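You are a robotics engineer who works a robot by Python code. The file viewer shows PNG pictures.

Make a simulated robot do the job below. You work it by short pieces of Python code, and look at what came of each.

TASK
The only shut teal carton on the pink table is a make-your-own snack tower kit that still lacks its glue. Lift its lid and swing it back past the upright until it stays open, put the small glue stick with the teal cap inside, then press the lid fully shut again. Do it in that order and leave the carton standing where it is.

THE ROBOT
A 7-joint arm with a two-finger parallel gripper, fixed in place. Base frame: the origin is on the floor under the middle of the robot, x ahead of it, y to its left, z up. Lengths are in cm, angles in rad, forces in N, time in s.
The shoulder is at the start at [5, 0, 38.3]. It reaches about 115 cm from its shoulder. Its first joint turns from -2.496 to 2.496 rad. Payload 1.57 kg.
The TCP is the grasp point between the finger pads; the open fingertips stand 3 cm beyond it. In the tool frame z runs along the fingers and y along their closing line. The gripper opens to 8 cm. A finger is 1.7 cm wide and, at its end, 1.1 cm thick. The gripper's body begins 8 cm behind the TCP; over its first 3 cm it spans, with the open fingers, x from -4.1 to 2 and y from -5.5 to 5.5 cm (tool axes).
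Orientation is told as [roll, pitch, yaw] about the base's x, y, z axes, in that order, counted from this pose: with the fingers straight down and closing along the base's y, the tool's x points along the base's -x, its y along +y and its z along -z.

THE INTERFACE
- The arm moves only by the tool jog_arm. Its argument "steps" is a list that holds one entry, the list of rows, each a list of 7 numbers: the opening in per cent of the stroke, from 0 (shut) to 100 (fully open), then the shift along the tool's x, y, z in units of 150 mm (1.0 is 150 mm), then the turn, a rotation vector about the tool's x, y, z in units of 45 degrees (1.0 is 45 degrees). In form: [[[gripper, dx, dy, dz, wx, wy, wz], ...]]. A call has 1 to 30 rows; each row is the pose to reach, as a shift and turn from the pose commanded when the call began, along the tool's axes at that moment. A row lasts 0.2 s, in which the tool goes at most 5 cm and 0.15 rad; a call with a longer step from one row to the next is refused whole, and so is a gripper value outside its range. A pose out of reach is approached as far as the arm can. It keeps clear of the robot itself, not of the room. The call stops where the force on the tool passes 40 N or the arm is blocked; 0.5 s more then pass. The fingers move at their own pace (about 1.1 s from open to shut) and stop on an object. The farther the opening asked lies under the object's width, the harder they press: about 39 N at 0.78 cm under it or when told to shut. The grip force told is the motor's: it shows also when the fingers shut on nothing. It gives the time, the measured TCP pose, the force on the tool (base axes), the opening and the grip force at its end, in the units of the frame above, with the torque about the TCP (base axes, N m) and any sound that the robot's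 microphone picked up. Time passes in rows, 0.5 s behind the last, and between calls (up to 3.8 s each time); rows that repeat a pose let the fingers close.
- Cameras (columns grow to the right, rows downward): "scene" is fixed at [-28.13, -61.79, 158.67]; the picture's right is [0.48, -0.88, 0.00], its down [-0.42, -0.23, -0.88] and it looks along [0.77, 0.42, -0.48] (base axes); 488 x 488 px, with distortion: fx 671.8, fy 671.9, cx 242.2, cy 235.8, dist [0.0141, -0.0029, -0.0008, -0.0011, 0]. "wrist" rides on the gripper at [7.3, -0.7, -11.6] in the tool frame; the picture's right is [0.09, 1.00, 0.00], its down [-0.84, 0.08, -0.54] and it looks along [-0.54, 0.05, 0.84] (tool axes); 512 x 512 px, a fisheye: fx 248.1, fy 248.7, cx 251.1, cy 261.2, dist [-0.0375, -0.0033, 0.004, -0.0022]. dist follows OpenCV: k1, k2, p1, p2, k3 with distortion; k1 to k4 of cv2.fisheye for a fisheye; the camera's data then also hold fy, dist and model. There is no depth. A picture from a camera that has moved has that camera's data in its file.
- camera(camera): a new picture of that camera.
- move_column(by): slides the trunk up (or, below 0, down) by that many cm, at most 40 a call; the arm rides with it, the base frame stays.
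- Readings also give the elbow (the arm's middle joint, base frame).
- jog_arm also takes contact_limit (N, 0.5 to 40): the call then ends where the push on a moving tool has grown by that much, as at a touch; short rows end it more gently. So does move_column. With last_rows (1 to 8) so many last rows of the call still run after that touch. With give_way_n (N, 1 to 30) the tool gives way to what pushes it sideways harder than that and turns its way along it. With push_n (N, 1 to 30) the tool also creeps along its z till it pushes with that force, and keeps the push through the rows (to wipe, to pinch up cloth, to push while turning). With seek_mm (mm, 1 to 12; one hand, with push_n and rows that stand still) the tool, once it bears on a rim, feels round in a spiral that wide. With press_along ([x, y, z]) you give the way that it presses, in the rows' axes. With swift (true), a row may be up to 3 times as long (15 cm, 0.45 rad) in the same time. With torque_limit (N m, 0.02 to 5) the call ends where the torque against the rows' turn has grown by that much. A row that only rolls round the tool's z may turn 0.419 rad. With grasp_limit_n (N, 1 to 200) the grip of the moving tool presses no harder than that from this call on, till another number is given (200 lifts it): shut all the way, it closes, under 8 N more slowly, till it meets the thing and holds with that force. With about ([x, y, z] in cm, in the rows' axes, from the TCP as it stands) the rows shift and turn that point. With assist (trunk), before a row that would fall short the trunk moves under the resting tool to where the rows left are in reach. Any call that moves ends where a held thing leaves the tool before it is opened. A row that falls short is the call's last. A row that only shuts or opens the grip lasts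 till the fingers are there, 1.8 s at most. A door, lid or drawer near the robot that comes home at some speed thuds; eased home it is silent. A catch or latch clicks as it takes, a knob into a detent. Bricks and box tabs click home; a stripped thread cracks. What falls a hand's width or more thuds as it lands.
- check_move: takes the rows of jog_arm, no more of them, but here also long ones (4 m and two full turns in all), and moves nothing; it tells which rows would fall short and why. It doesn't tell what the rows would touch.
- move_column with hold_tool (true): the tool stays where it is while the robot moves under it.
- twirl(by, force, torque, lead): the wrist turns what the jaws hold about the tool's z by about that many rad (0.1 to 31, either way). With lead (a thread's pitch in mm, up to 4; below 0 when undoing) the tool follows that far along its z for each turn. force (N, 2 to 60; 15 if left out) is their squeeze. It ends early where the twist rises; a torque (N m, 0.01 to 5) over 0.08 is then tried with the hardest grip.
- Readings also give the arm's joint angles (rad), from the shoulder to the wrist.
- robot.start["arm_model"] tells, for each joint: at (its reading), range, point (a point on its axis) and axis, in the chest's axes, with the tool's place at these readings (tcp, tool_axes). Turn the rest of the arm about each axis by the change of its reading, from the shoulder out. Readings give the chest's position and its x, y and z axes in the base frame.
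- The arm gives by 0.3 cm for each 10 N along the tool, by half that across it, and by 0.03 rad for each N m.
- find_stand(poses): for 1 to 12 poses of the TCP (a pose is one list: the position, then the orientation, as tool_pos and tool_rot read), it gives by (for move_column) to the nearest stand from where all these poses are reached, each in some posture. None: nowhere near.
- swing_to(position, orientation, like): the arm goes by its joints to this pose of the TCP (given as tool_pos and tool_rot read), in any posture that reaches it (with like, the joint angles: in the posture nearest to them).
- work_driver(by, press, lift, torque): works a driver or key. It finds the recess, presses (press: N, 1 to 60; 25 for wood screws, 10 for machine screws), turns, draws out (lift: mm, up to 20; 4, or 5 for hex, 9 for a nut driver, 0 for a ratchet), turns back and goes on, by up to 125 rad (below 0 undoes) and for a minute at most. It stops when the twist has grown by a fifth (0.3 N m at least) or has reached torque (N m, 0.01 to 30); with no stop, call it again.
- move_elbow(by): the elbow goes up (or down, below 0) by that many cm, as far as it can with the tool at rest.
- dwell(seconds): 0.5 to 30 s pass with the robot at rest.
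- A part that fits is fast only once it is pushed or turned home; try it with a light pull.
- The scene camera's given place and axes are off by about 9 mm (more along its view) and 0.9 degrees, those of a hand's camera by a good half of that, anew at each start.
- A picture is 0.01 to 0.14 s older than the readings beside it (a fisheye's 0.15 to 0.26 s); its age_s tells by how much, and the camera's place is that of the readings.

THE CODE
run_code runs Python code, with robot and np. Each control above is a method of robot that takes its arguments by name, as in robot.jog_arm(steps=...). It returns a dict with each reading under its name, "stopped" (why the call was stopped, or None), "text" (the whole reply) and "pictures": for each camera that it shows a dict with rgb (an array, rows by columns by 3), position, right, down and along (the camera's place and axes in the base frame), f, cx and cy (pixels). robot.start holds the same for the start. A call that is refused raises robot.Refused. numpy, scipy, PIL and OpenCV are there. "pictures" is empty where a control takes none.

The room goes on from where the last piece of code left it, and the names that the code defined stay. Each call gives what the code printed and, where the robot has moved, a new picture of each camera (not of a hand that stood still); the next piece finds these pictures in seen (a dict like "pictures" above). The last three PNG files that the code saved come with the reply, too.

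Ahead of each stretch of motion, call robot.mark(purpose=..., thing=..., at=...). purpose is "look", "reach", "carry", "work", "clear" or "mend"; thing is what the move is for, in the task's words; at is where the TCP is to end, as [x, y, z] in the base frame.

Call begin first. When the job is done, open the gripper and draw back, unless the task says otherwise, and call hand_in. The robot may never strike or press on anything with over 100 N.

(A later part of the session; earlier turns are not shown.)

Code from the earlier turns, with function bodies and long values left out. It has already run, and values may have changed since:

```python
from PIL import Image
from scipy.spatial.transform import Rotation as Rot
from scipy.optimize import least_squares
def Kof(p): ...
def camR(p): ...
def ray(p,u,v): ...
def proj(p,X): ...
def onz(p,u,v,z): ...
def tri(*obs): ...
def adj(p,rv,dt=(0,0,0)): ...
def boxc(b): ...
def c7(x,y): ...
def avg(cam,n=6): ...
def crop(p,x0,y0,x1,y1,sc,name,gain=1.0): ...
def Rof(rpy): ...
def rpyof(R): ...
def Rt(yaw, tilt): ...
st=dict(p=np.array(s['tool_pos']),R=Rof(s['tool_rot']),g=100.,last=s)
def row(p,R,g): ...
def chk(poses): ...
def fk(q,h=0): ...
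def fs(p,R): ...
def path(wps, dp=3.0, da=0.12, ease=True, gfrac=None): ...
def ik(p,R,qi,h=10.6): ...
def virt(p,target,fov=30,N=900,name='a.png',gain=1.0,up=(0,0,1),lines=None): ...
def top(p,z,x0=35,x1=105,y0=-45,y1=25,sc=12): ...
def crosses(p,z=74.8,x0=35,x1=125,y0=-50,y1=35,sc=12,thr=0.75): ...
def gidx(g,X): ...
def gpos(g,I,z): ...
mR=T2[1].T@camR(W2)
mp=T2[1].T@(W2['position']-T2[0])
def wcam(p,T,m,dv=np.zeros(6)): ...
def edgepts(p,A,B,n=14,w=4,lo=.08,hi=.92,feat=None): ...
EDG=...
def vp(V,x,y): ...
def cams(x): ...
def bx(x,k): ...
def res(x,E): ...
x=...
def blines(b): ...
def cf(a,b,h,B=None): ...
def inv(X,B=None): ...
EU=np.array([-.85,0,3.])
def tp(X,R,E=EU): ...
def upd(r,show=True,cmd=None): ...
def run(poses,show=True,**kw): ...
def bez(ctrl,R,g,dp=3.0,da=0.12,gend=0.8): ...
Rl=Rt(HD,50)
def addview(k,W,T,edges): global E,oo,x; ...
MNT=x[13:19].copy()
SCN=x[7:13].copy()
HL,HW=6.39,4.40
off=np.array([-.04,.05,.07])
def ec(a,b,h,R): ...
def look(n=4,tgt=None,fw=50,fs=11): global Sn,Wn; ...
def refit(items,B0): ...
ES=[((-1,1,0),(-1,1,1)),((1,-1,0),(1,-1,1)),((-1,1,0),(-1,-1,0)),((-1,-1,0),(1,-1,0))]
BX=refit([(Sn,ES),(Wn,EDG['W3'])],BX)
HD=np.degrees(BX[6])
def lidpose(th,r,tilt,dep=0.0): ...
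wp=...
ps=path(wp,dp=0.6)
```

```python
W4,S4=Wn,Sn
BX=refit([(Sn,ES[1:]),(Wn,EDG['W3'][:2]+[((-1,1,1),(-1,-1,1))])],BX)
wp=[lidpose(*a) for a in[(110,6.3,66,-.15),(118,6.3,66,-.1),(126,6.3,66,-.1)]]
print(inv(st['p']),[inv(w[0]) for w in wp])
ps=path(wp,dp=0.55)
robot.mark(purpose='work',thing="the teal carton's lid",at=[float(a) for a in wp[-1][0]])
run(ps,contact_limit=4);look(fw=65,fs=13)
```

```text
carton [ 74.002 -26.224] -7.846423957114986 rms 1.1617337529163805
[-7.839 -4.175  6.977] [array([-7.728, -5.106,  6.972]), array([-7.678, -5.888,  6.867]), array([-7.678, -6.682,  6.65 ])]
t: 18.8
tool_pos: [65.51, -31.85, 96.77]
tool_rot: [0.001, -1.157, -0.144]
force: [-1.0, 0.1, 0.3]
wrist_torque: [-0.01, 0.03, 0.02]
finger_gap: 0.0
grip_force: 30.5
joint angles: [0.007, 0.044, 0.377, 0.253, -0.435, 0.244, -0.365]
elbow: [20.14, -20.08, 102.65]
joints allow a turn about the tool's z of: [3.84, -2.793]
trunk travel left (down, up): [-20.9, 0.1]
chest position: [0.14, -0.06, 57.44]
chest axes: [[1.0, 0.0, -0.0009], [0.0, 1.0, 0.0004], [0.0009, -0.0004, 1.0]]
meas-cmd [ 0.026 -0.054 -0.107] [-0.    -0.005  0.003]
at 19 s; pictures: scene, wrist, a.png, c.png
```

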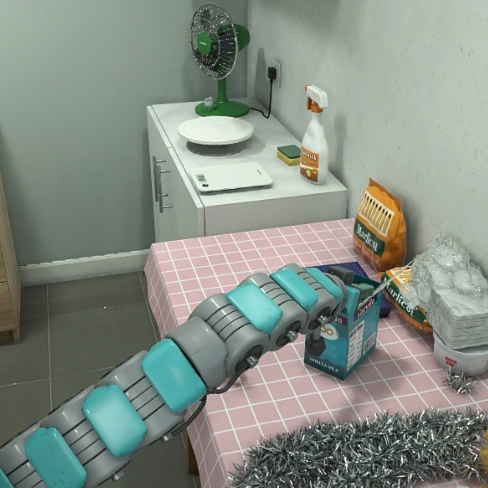

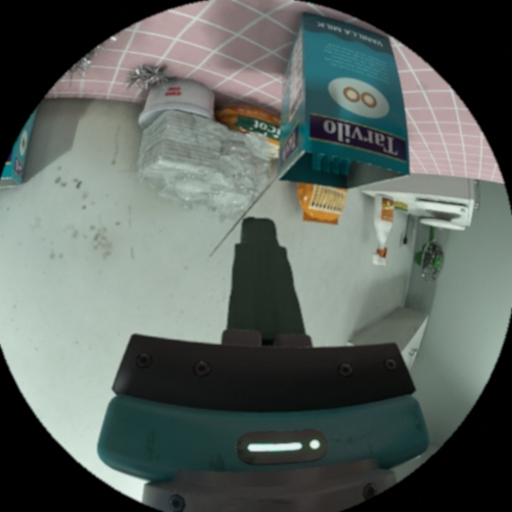

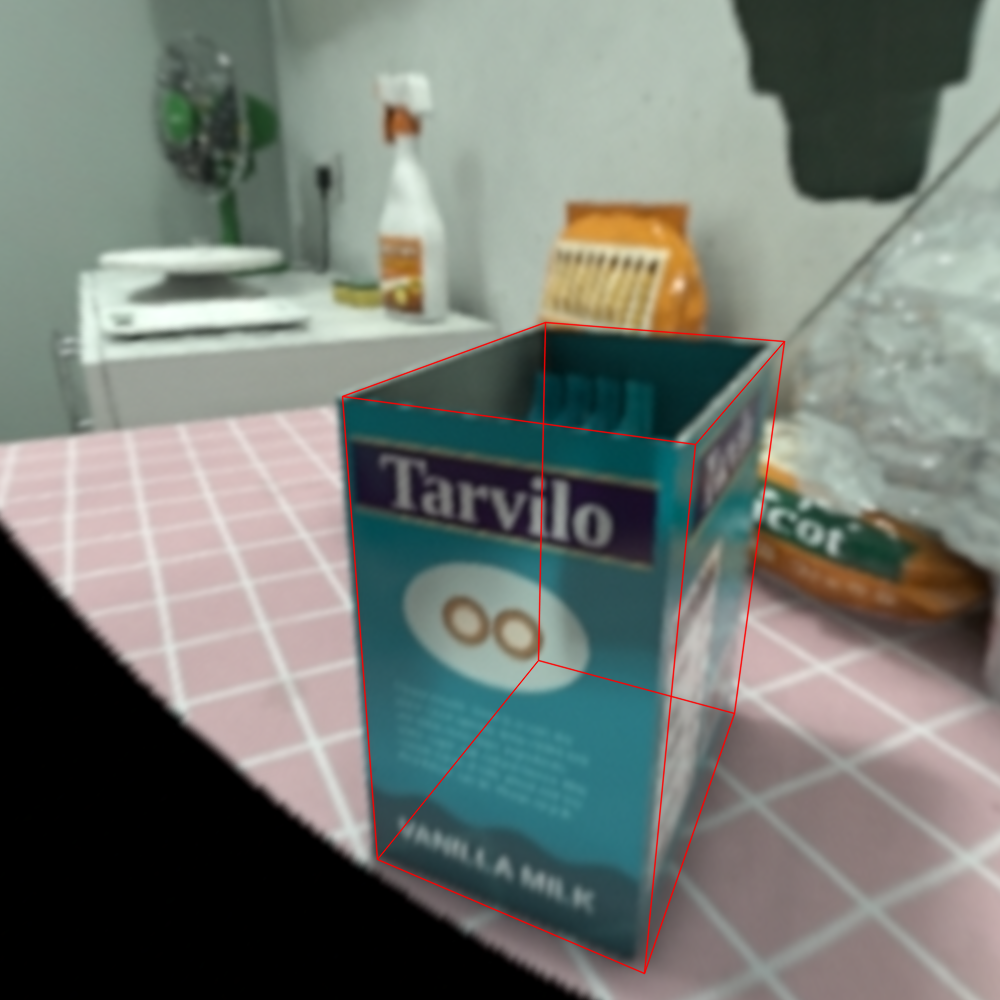

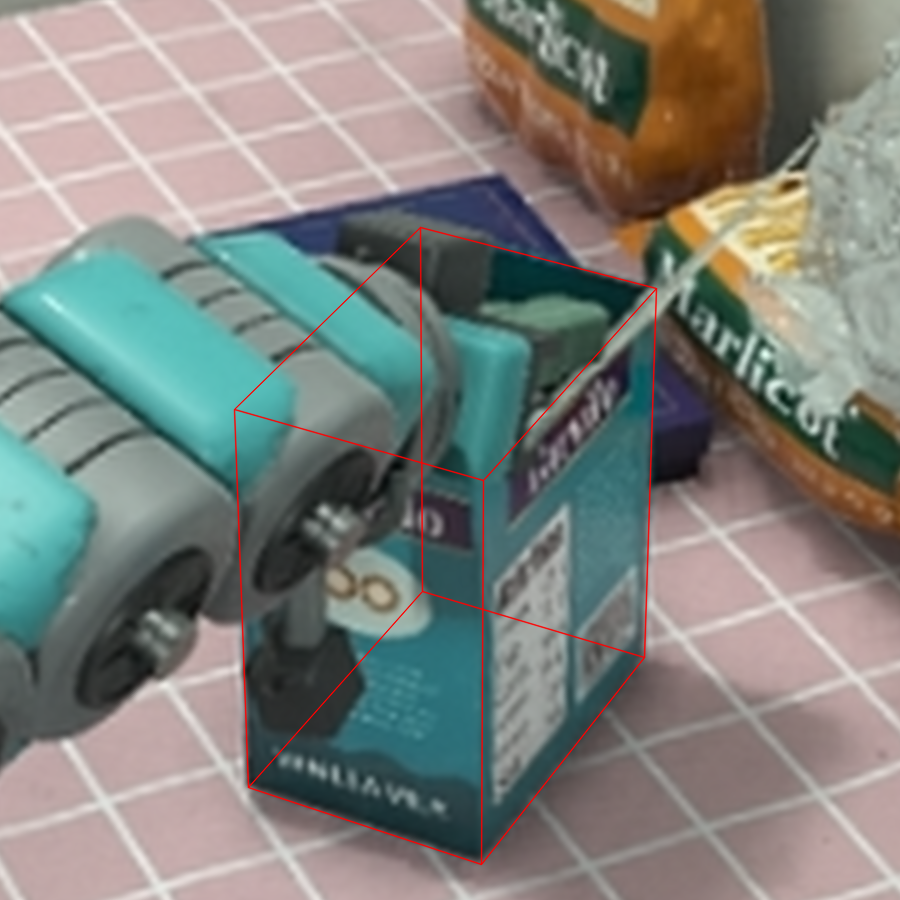

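```python
W5=wcam(avg('wrist',8),st['m'],MNT);S5=Sn
Va=virt(W4,cf(0,0,-1),34,N=700,name=None);Vb=virt(W5,cf(0,0,-1),34,N=700,name=None)
Image.fromarray((np.clip(np.hstack([Va['rgb'],Vb['rgb']])/160,0,1)**.6*255).astype(np.uint8)).save('a.png')
Vc=virt(S4,cf(0,0,-1),6,N=700,name=None);Image.fromarray((np.clip(Vc['rgb']/200,0,1)**.6*255).astype(np.uint8)).save('b.png')
C=cams(x)
G1=virt(C['W1'],[56.6,-9.5,80],30,N=700,name=None);G2=virt(C['S'],[56.6,-9.5,80],6,N=700,name=None)
Image.fromarray(np.clip(np.hstack([G1['rgb'],G2['rgb']]),0,255).astype(np.uint8)).save('c.png')
for u_ in(-5,-2,1):
    for h in(-5,-2,2,6,12):
        p=cf(u_,0,h);tm=None
        for t in range(24,72,3):
            if chk([(p,Rt(HD,t),0)]).startswith('every'): tm=t;break
        print(u_,h,p,tm)
```

```text
-5 -5 [ 69.049 -25.542  85.227] 24
-5 -2 [ 69.049 -25.542  88.227] 24
-5 2 [ 69.049 -25.542  92.227] 30
-5 6 [ 69.049 -25.542  96.227] 39
-5 12 [ 69.049 -25.542 102.227] 48
-2 -5 [ 72.021 -25.951  85.227] 24
-2 -2 [ 72.021 -25.951  88.227] 30
-2 2 [ 72.021 -25.951  92.227] 36
-2 6 [ 72.021 -25.951  96.227] 42
-2 12 [ 72.021 -25.951 102.227] 51
1 -5 [ 74.993 -26.361  85.227] 30
1 -2 [ 74.993 -26.361  88.227] 36
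1 2 [ 74.993 -26.361  92.227] 42
1 6 [ 74.993 -26.361  96.227] 48
1 12 [ 74.993 -26.361 102.227] 57
at 19 s; pictures: scene, wrist, a.png, b.png, c.png
```

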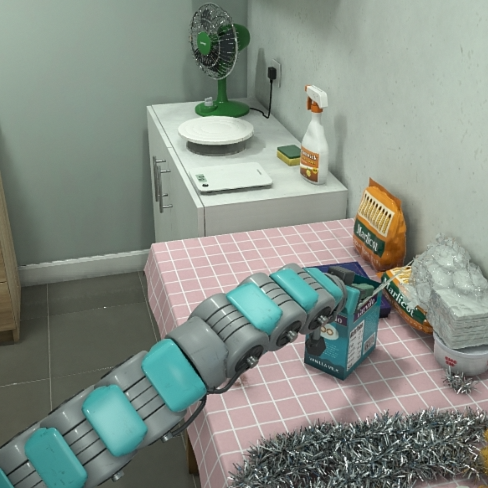

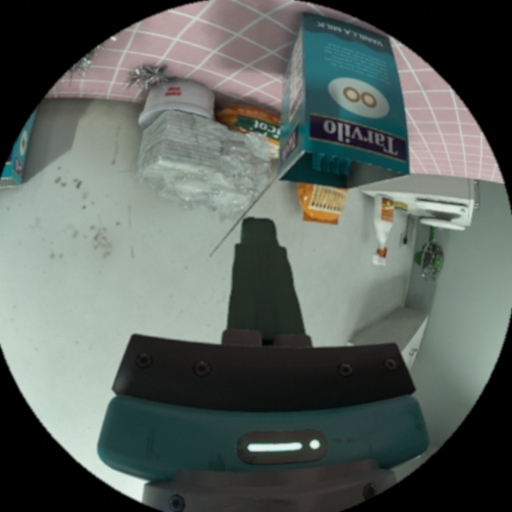

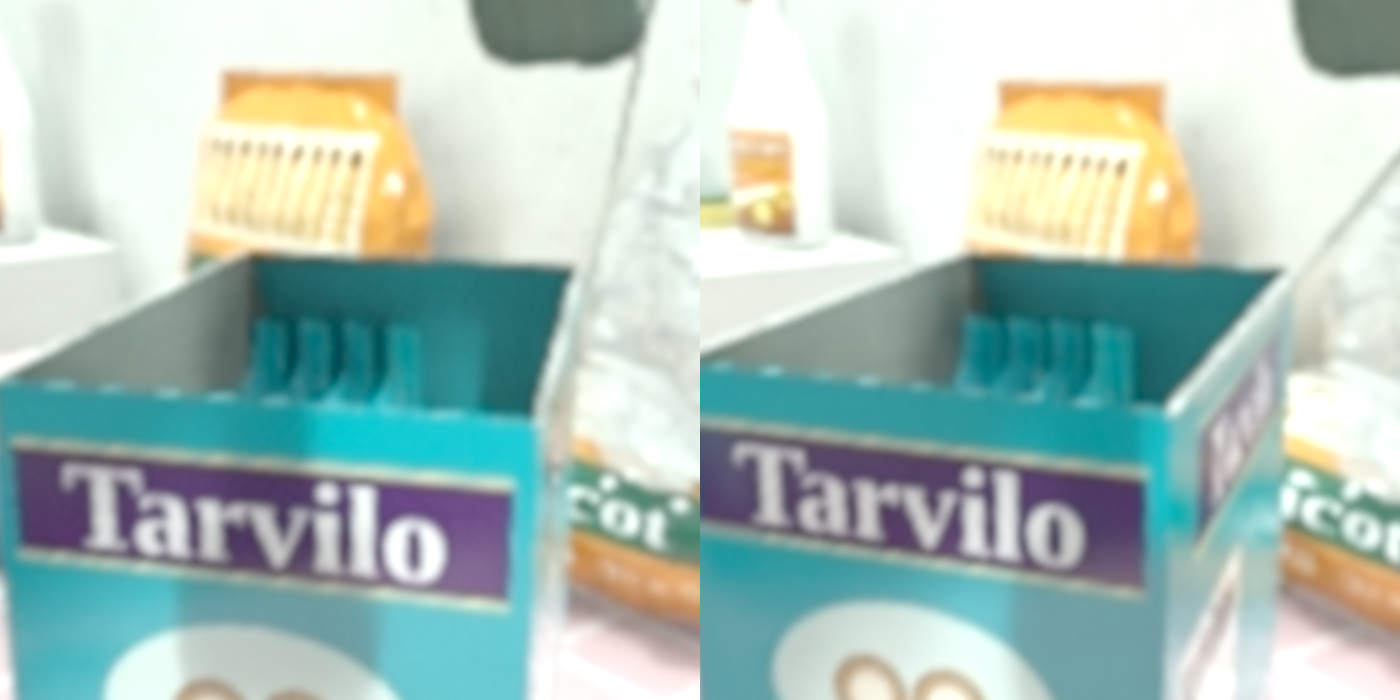

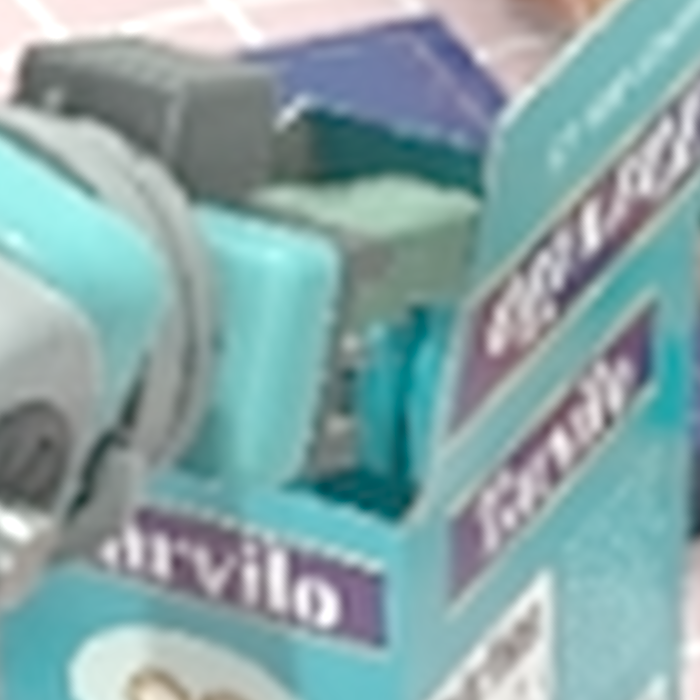

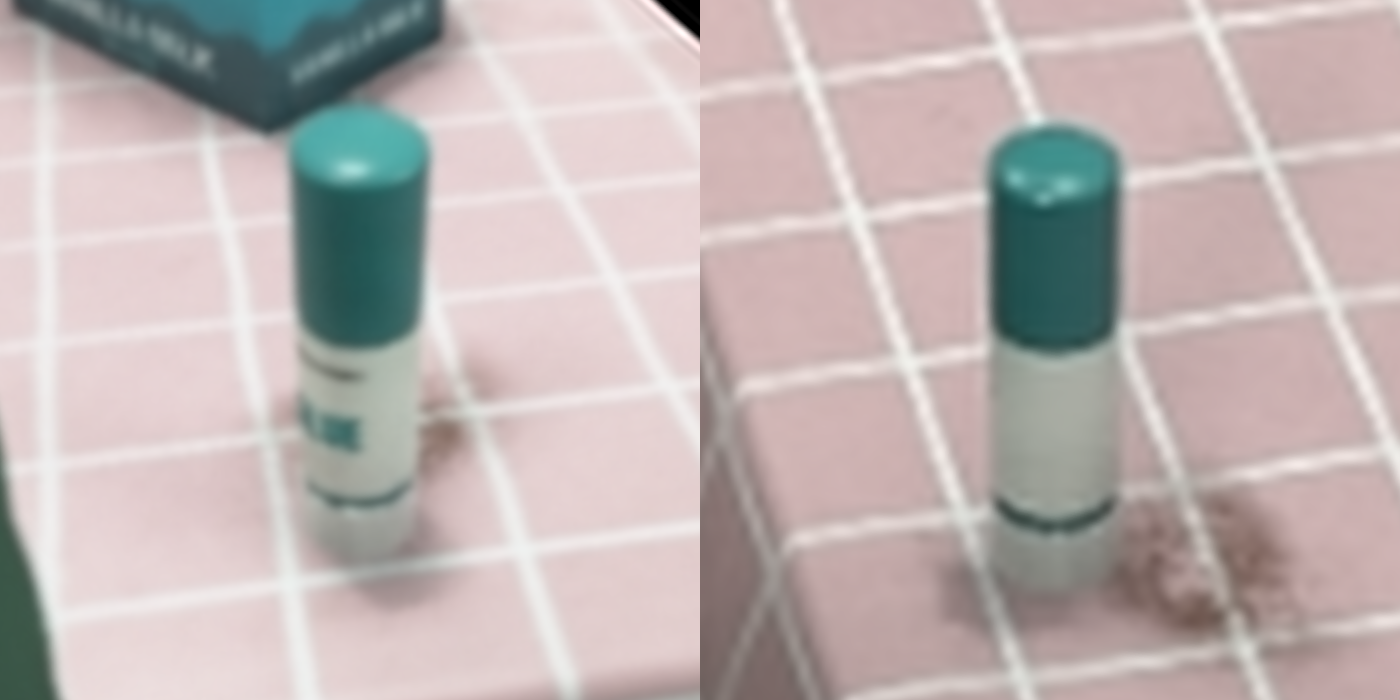

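```python
for a,b in[((270,319),(983,317)),((315,319),(1024,317)),((358,321),(1067,320)),((404,326),(1113,325))]:
    X,e=tri((Va,*a),(Vb,b[0]-700,b[1]));print(inv(X),e)
X,e=tri((Va,253,255),(Vb,273,254));print('corner',inv(X),e)
gt,e=tri((G1,361,145),(G2,356,163));print('glue top',gt,e)
print('diam',139/G1['f']*np.linalg.norm(gt-G1['position']),134/G2['f']*np.linalg.norm(gt-G2['position']))
print('base',onz(G1,362,522,75),onz(G2,355,556,75), onz(G1,362,560,75),onz(G2,355,595,75))
for yw in(-8,-20):
  for t in range(15,45,5): print(yw,t,chk([([56.6,-9.5,84.5],Rt(yw,t),0)])[:20],chk([([54,-9,89.5],Rt(yw,t),0)])[:20])
```

```text
[ 1.883  2.289 -0.89 ] [0.02, 0.02]
[ 1.475  1.133 -0.724] [0.03, 0.03]
[ 1.931  0.278 -0.827] [0.03, 0.03]
[ 2.299 -0.685 -0.96 ] [0.04, 0.04]
corner [3.35  3.142 0.279] [0.04, 0.04]
glue top [56.501 -9.695 84.559] [0.01, 0.01]
diam 2.417555561152171 2.487079017905162
base [56.396 -9.667 75.   ] [56.556 -9.641 75.   ] [55.789 -8.78  75.   ] [ 55.556 -10.258  75.   ]
-8 15 every row is in reac every row is in reac
-8 20 every row is in reac every row is in reac
-8 25 every row is in reac every row is in reac
-8 30 every row is in reac every row is in reac
-8 35 every row is in reac every row is in reac
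-8 40 every row is in reac every row is in reac
-20 15 every row is in reac every row is in reac
-20 20 every row is in reac every row is in reac
-20 25 every row is in reac every row is in reac
-20 30 every row is in reac every row is in reac
-20 35 every row is in reac every row is in reac
-20 40 every row is in reac every row is in reac
at 19 s; pictures: scene, wrist
```

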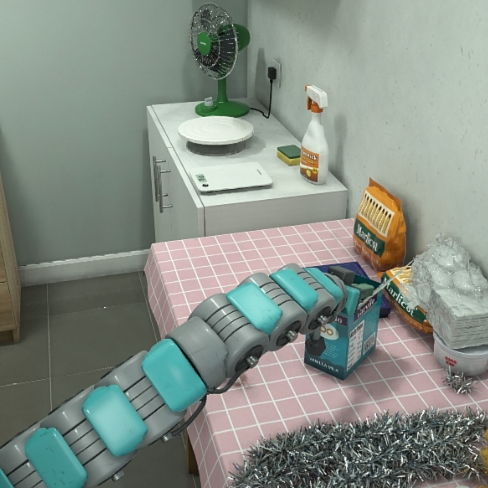

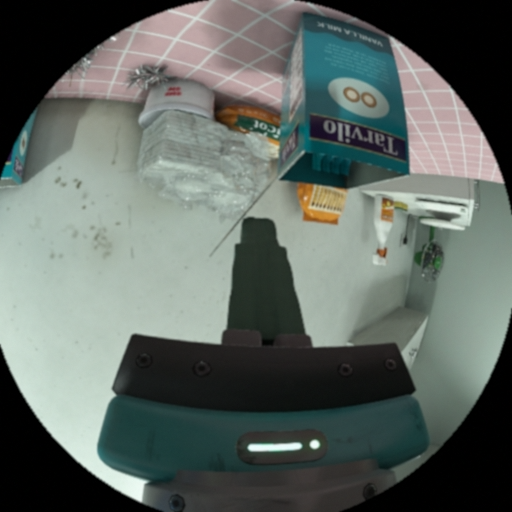

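```python
HD=np.degrees(BX[6]);Rg=Rt(HD,30);GT=np.array([0,0,1.9]);Gp=np.array([56.5,-9.68,83.55])
pg=tp(Gp,Rg,GT);preg=pg-4.5*Rg[:,2]
robot.mark(purpose='reach',thing='the small glue stick with the teal cap',at=[float(a) for a in pg])
ps=bez([preg-6*Rg[:,2]+[2,-3,0],preg],Rg,62,dp=3.2)
n=len(ps);ps=[(p,R,62*float(np.clip((i-2)/(n*0.5),0,1))) for i,(p,R,_) in enumerate(ps)]
c=chk(ps);print(n,c)
if c.startswith('every'):
    run(ps)
    W6=wcam(avg('wrist',5),st['m'],MNT);S6=adj(avg('scene',5),SCN[:3],SCN[3:]);T6=st['m']
    cir=lambda c,r:[(np.array(c)+r*np.array([np.cos(a),np.sin(a),0]),np.array(c)+r*np.array([np.cos(a+.3),np.sin(a+.3),0])) for a in np.arange(0,6.28,.3)]
    V6=virt(W6,Gp,50,N=1000,name='a.png',lines=cir(gt,1.22)+cir([56.5,-9.68,75],1.22))
    VS6=virt(S6,cf(0,-1,-2),12,N=1000,name='c.png',gain=1.3)
```

```text
11 every row is in reach
t: 22.0
tool_pos: [53.34, -9.22, 88.9]
tool_rot: [0.002, -0.526, -0.133]
force: [0.1, 0.3, -0.3]
wrist_torque: [-0.02, 0.0, 0.01]
finger_gap: 4.92
grip_force: 0.0
joint angles: [-0.002, -0.01, 0.115, 0.333, -0.278, 0.435, 0.08]
elbow: [16.79, -5.97, 109.35]
joints allow a turn about the tool's z of: [3.491, -3.491]
trunk travel left (down, up): [-20.9, 0.1]
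chest position: [0.13, 0.0, 57.44]
chest axes: [[1.0, 0.0, -0.0007], [0.0, 1.0, -0.0006], [0.0007, 0.0006, 1.0]]
meas-cmd [ 0.01   0.023 -0.193] [ 0.001 -0.003  0.005]
at 22 s; pictures: scene, wrist, a.png, c.png
```

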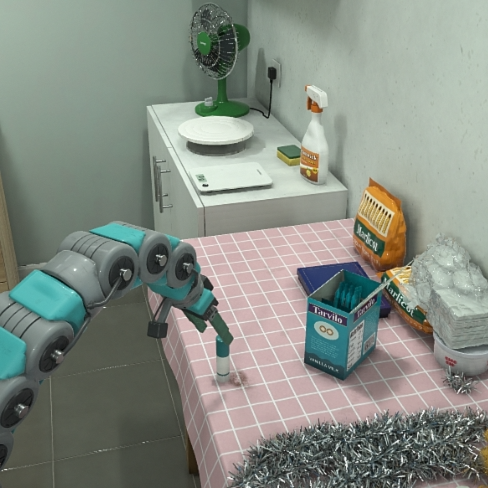

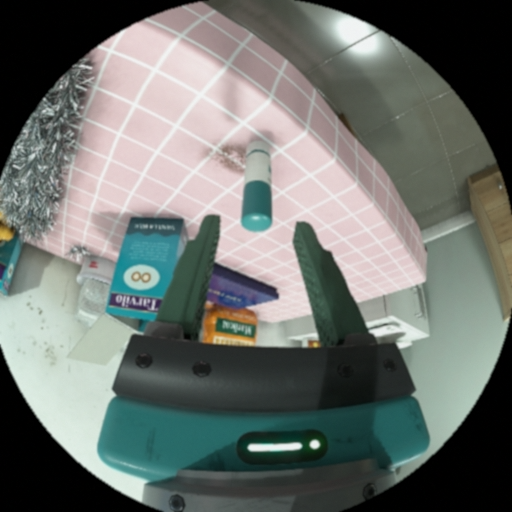

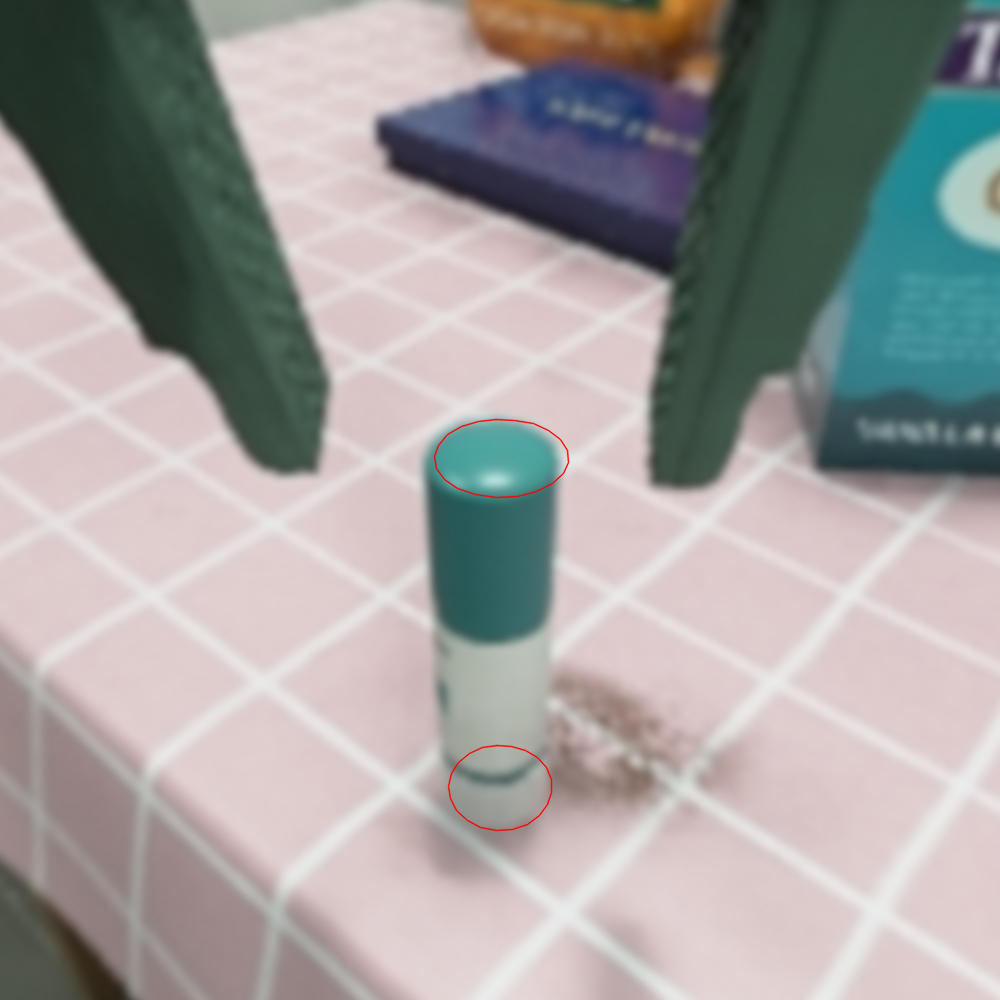

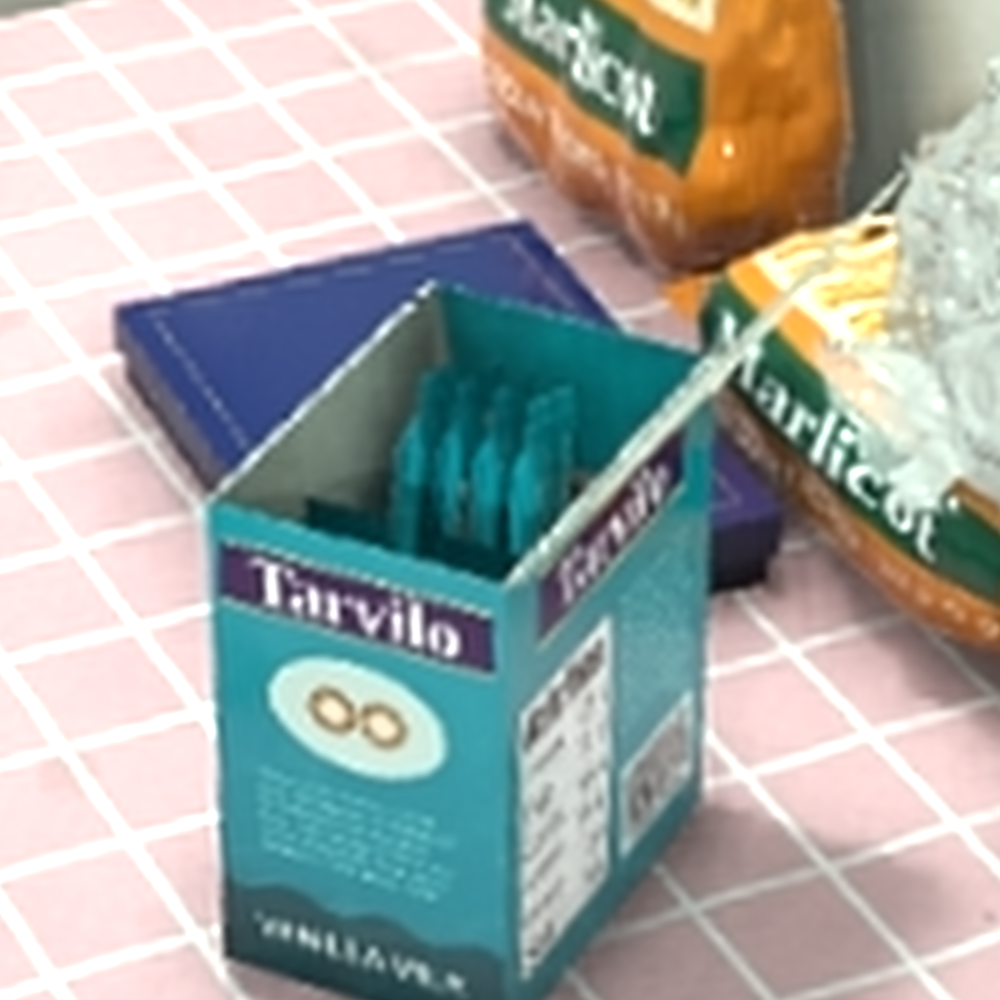

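```python
BX=refit([(S6,ES+[((-1,1,1),(-1,-1,1)),((1,1,1),(1,-1,1))]),(W5,EDG['W3'][:2]),(W6,[EDG['W3'][0],EDG['W3'][2]])],BX)
def onv(p,uv,ax,val):
    o_,d=ray(p,*uv);a=inv(o_);b=inv(o_+d)-a;return a+b*(val-a[ax])/b[ax]
print('divider',onv(VS6,(305,498),1,4.3),onv(VS6,(305,498),1,4.0))
print('corners',onv(VS6,(436,285),2,0),onv(VS6,(213,503),2,0),onv(VS6,(505,582),2,0))
print('roll tops',[onv(VS6,a,2,-1.5) for a in[(422,378),(450,362),(528,400),(575,385)]])
Vc=virt(S6,cf(0,0,-1),6,N=1100,name=None);Image.fromarray((np.clip(Vc['rgb']/170,0,1)**.55*255).astype(np.uint8)).save('b.png')
print(tri((G1,361,145),(G2,356,163),(V6,491,459)))
```

```text
carton [ 74.109 -26.099] -8.907199176085877 rms 1.304310200779054
divider [-1.209  4.3   -2.918] [-1.719  4.    -2.536]
corners [6.248 4.217 0.   ] [-6.431  4.029  0.   ] [-6.158 -4.483  0.   ]
roll tops [array([ 3.79 ,  3.349, -1.5  ]), array([ 4.914,  3.063, -1.5  ]), array([ 4.13 ,  0.186, -1.5  ]), array([ 5.446, -0.609, -1.5  ])]
(array([56.492, -9.618, 84.548]), [0.06, 0.07, 0.11])
at 22 s; pictures: b.png
```

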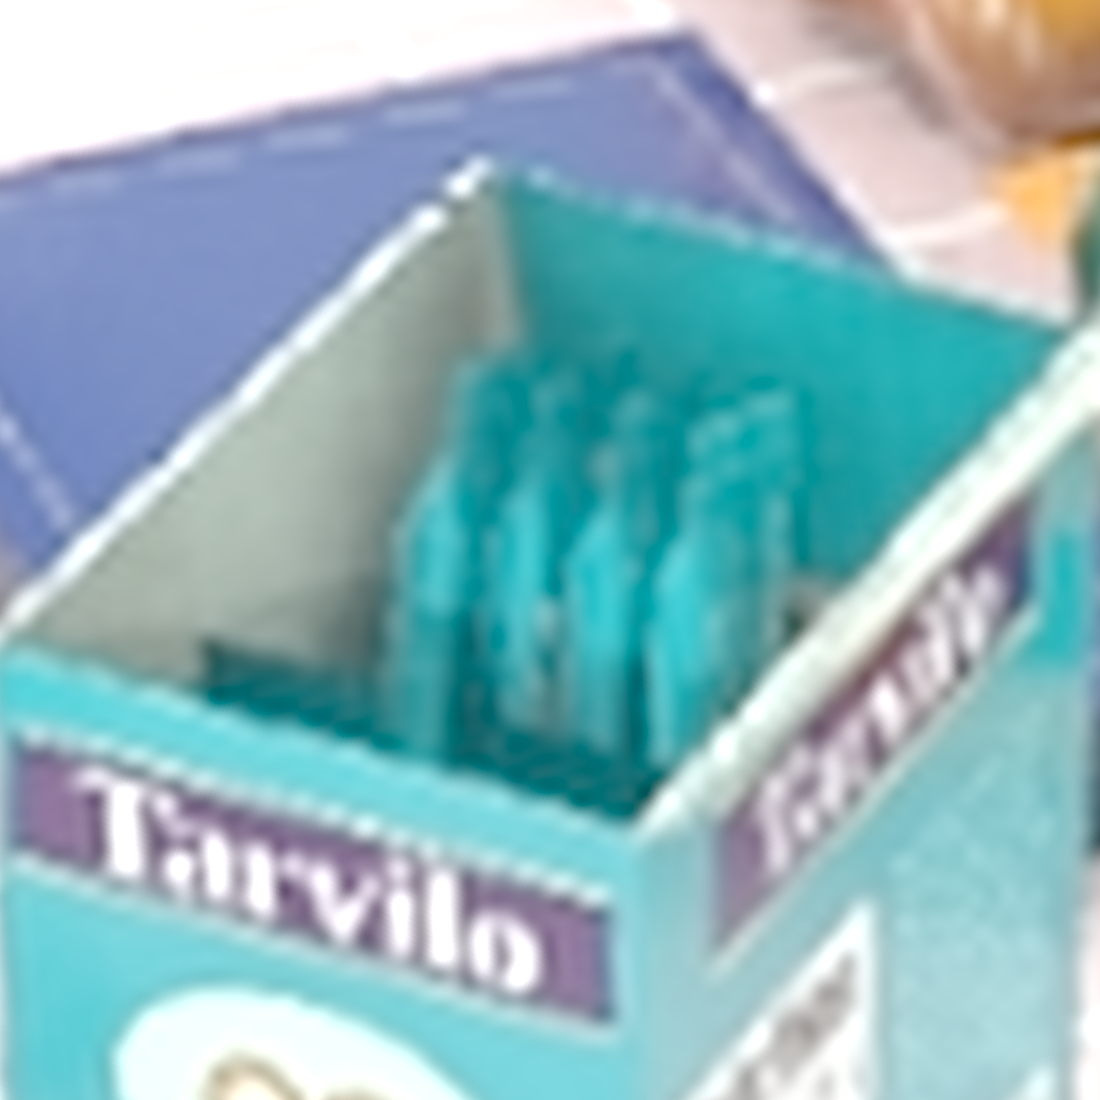

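```python
S6=adj(avg('scene',16),SCN[:3],SCN[3:])
im=S6['rgb'][264:320,302:385]
Image.fromarray((np.clip(im/150,0,1)**.6*255).astype(np.uint8)).resize((83*15,56*15),Image.NEAREST).save('a.png')
print(S6['rgb'][298:311,320:350:2].round().astype(int)[:,:,0]);print(S6['rgb'][298:311,320:350:2].round().astype(int)[:,:,1])
print('grey',onv(Vc,(795,580),0,6.3))
for u_,h in[(-4.5,-5),(-4.5,-2),(-5,2),(-7,6),(-8.5,9.5),(-2,-5),(0,-5),(1.5,-5)]:
    p=cf(u_,0,h);tm=None
    for t in range(10,72,2):
        if chk([(p,Rt(HD,t),0)]).startswith('every'): tm=t;break
    print(u_,h,p,tm)
```

```text
[[61 26 51 63 55 34 22 30  4  0  8 18 37 20 13]
 [59 10 18 36 49 31 19 24  7  0  5 19 36 19 13]
 [47  6  7  9 25 22 16 20 10  0  3 21 20 18 14]
 [34  0  0  3  8 10 10 20 14  0  2 20  4 16 14]
 [65  2  0  0  3  6  6 13 12  0  0 17  6 14 10]
 [40 55 14  0  0  1  3 11 12  0  0 19 15 14  8]
 [37 40 46 26  1  0  0 10 12  0  0 21 18 12  8]
 [44 38 41 48 46  4  0  8 11  0  0 18 19 11  8]
 [71 48 40 38 44 57 12  1  8  0  5  2 12 13  7]
 [94 78 52 41 38 41 55 25  6  0  4  0  4  3  7]
 [49 80 80 59 43 40 45 53 37 11  0  0  1  0  3]
 [53 49 67 80 68 47 43 44 55 52 18  0  0  0  3]
 [91 53 48 57 81 75 52 44 45 53 62 13  0  0  2]]
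[[ 72  41  67  78  68  46  35  63  70  58  63 102 100  95 113]
 [ 72  29  40  56  66  45  33  61  71  49  56  98  90  92 112]
 [ 69  30  34  35  49  42  34  61  73  43  52  96  70  91 110]
 [ 78  30  34  35  40  38  35  64  76  40  50  89  50  87 101]
 [136  58  38  37  40  41  38  60  73  38  44  79  46  80  85]
 [128 132  76  42  39  41  41  60  71  33  39  74  50  75  74]
 [127 129 125  95  57  40  42  61  69  31  35  68  50  70  68]
 [123 126 128 132 118  63  44  62  68  29  35  60  51  67  64]
 [124 122 126 128 129 133  75  61  65  33  39  39  46  65  60]
 [113 125 122 125 127 129 132  95  67  30  39  35  39  49  54]
 [ 45  95 120 124 124 128 130 133 105  59  39  35  37  39  44]
 [ 41  42  76 114 127 124 128 129 132 117  76  38  39  37  40]
 [ 79  40  39  62 107 126 124 127 127 131 134  69  44  39  38]]
grey [ 6.3   -0.206 -4.923]
-4.5 -5 [ 69.663 -25.402  85.227] 22
-4.5 -2 [ 69.663 -25.402  88.227] 26
-5 2 [ 69.169 -25.325  92.227] 32
-7 6 [ 67.193 -25.015  96.227] 34
-8.5 9.5 [ 65.711 -24.783  99.727] 38
-2 -5 [ 72.133 -25.789  85.227] 26
0 -5 [ 74.109 -26.099  85.227] 28
1.5 -5 [ 75.591 -26.331  85.227] 32
at 22 s; pictures: scene, wrist, a.png
```

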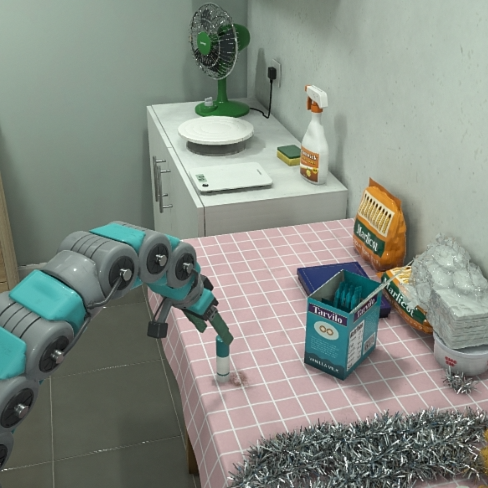

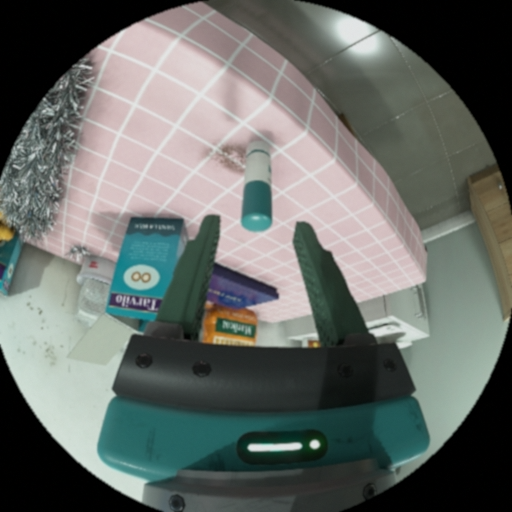

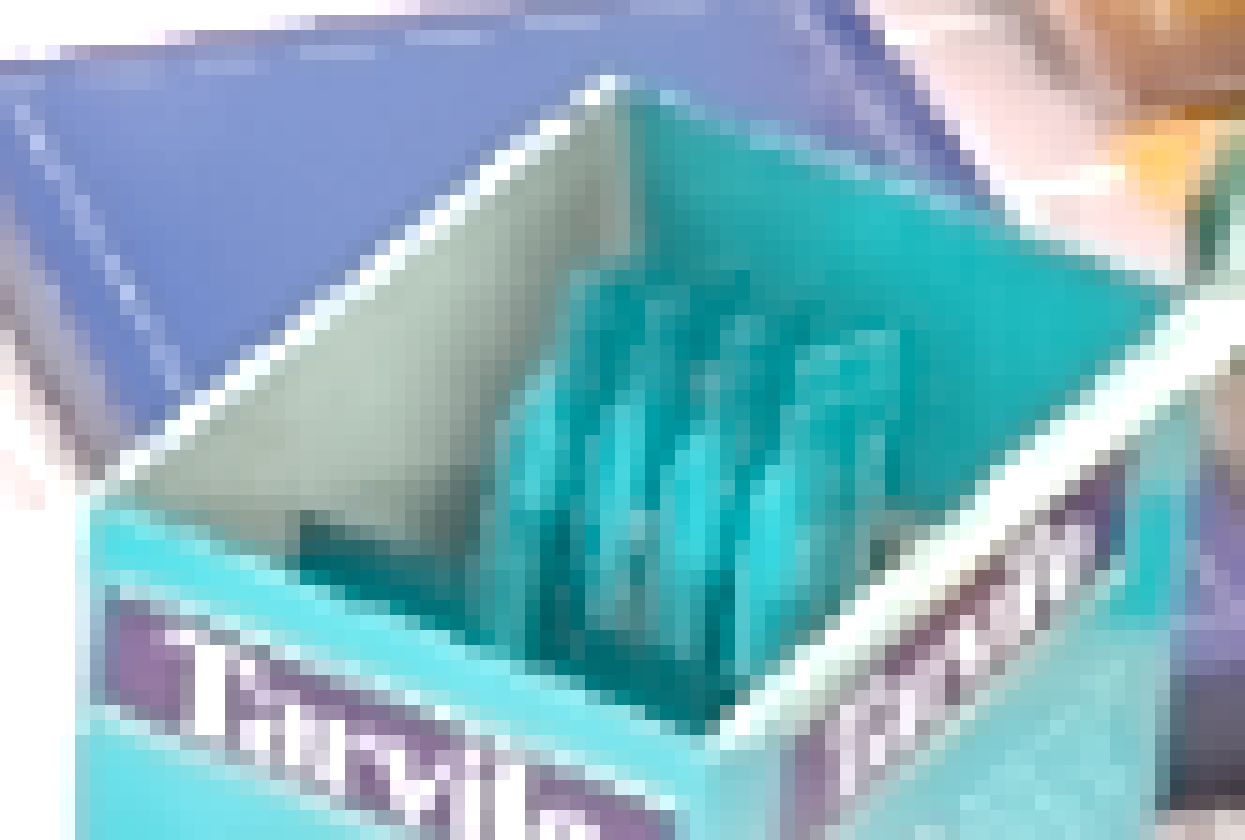

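```python
MP=np.array([7.3,-.7,-11.6])+MNT[3:]
def toolcam(W):
    q=dict(W);Rm=Rot.from_rotvec(MNT[:3]).as_matrix()@mR
    q['right'],q['down'],q['along']=Rm.T;q['position']=mp+MNT[3:];return q
Wt=toolcam(W6)
print('finger check',proj(Wt,[[.85,-2.46,3],[.85,2.46,3]]),vp(V6,650,484),vp(V6,320,471))
o_,d=ray(Wt,*vp(V6,491,459));Xt=o_+d*np.linalg.norm(gt-W6['position']);Xs=st['p']+st['R']@Xt;print(Xt,Xs)
Gp=np.array([56.5,(Xs[1]*2-9.62)/3,83.6]);Rg=Rt(HD,28);pg=tp(Gp,Rg,GT);print(Gp)
robot.mark(purpose='reach',thing='the small glue stick with the teal cap',at=[float(a) for a in pg])
ps=path([(pg,Rg,55)],dp=1.3)+[(pg,Rg,55),(pg,Rg,0)]
run(ps,grasp_limit_n=14)
W7=wcam(avg('wrist',3),st['m'],MNT);virt(W7,Gp,55,N=900,name='a.png');virt(adj(avg('scene',2),SCN[:3],SCN[3:]),Gp,9,N=800,name='c.png');
```

```text
finger check [[222.428 214.046]
 [295.438 220.027]] [219.59  215.373] [295.372 221.378]
[-0.683 -0.016  5.504] [56.64  -9.716 84.667]
[56.5   -9.684 83.6  ]
t: 25.4
tool_pos: [55.65, -9.57, 85.21]
tool_rot: [-0.004, -0.49, -0.132]
force: [0.9, -0.1, 2.3]
mean force: [0.14, -0.07, 0.22]
wrist_torque: [0.02, -0.02, -0.01]
finger_gap: 2.38
grip_force: 11.4
joint angles: [0.009, 0.012, 0.119, 0.342, -0.279, 0.414, 0.08]
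elbow: [19.54, -6.46, 108.34]
joints allow a turn about the tool's z of: [3.491, -3.491]
trunk travel left (down, up): [-20.9, 0.1]
chest position: [0.13, 0.0, 57.44]
chest axes: [[1.0, 0.0, -0.0007], [0.0, 1.0, -0.0006], [0.0007, 0.0006, 1.0]]
meas-cmd [ 0.034 -0.008 -0.068] [-0.004 -0.001  0.003]
at 25 s; pictures: scene, wrist, a.png, c.png
```

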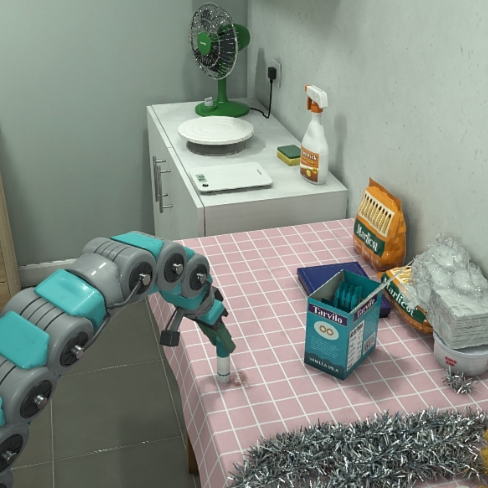

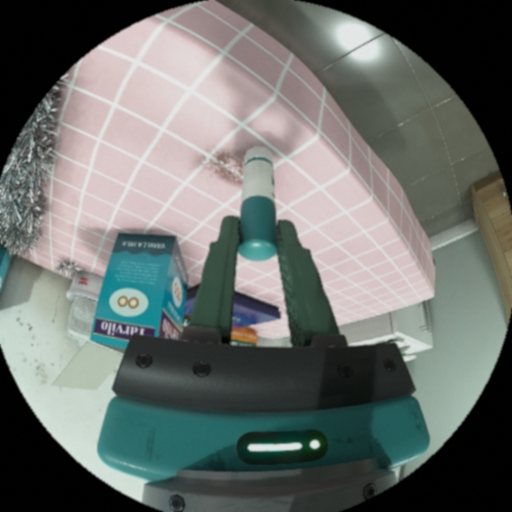

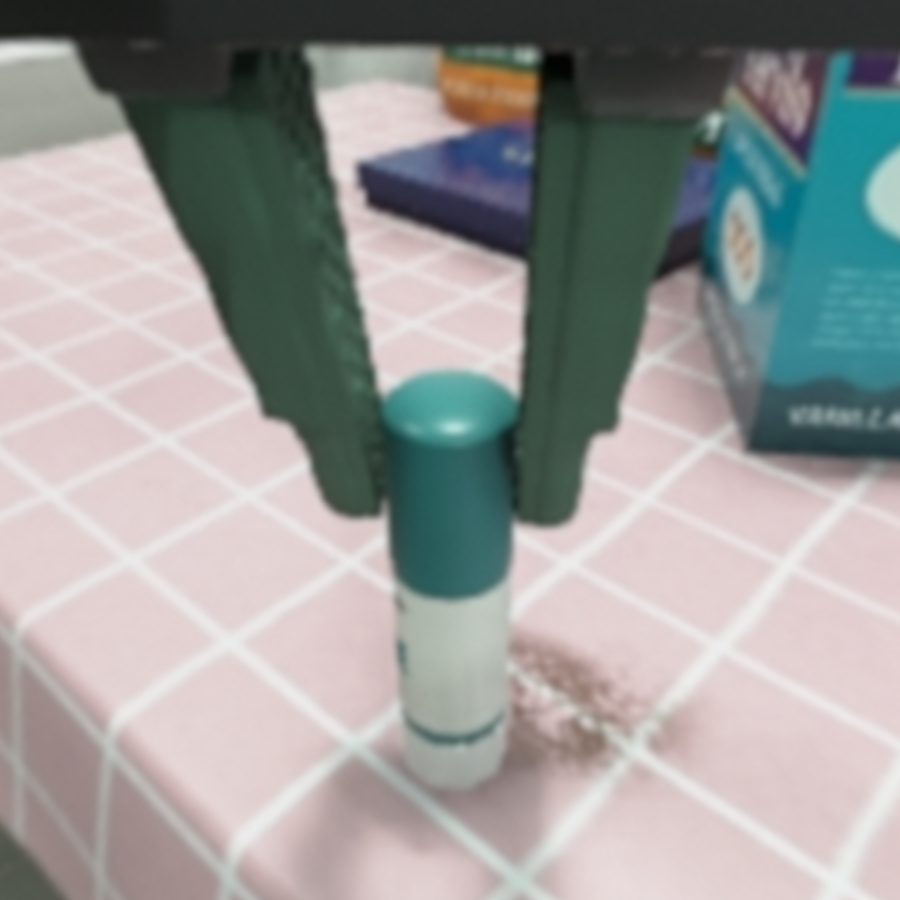

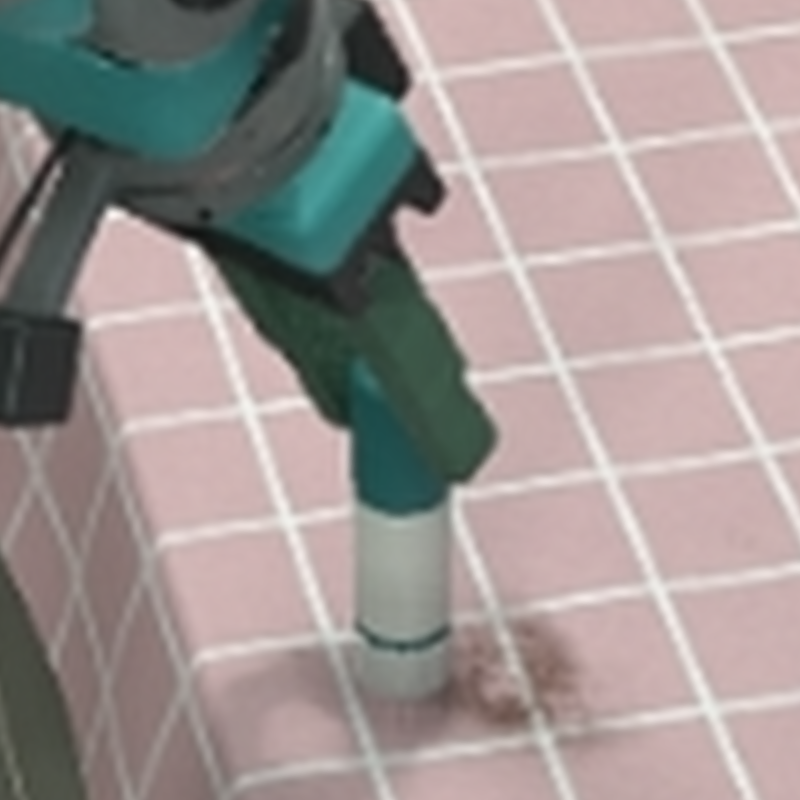

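```python
SB=Rg.T@(np.array([56.5,-9.68,75.05])-pg);ST=Rg.T@(np.array([56.5,-9.68,84.7])-pg);HD=-8.4
Rh=Rt(HD,50);ph=tp(cf(0.5,0,2.0),Rh,SB)
ps=bez([pg+[0,0,10],np.array([58.5,-13,103.5]),ph+[-4,5,1.5],ph],Rh,0,dp=3.0)
for p,R,_ in ps: print(inv(p+R@SB))
c=chk(ps);print(len(ps),c)
okc=all(inv(p+R@SB)[2]>1.5 or inv(p+R@SB)[0]<-HL-3 or inv(p+R@SB)[1]>HW+3 for p,R,_ in ps)
if c.startswith('every') and okc:
    robot.mark(purpose='carry',thing='the small glue stick with the teal cap',at=[float(a) for a in ph])
    run(ps);look(8,cf(-1,0,-1),50,14);W8,S8=Wn,Sn
    V8=virt(W8,cf(-1,0,-1),42,N=1100,name=None);Image.fromarray((np.clip(V8['rgb']/190,0,1)**.6*255).astype(np.uint8)).save('b.png')
```

```text
[-19.802  13.484 -14.154]
[-19.443  13.391 -12.108]
[-18.703  13.071  -9.213]
[-17.644  12.493  -6.412]
[-16.211  11.622  -3.81 ]
[-14.379  10.443  -1.552]
[-12.194   8.992   0.223]
[-9.765  7.35   1.454]
[-7.214  5.598  2.17 ]
[-4.634  3.794  2.453]
[-2.085  1.962  2.383]
[-0.347  0.66   2.159]
[ 0.5 -0.   2. ]
13 every row is in reach
t: 28.5
tool_pos: [70.04, -25.52, 101.28]
tool_rot: [-0.004, -0.874, -0.136]
force: [0.6, -1.0, -0.3]
wrist_torque: [0.0, 0.03, 0.0]
finger_gap: 2.38
grip_force: 11.2
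joint angles: [-0.065, 0.227, 0.227, -0.038, -0.155, 0.559, -0.346]
elbow: [34.38, -12.39, 102.78]
joints allow a turn about the tool's z of: [3.316, -2.618]
trunk travel left (down, up): [-20.9, 0.1]
chest position: [0.14, -0.05, 57.36]
chest axes: [[1.0, 0.0, -0.0019], [0.0, 1.0, 0.0], [0.0019, 0.0, 1.0]]
meas-cmd [ 0.046 -0.02  -0.096] [-0.003 -0.001  0.008]
at 28 s; pictures: scene, wrist, a.png, c.png, b.png
```

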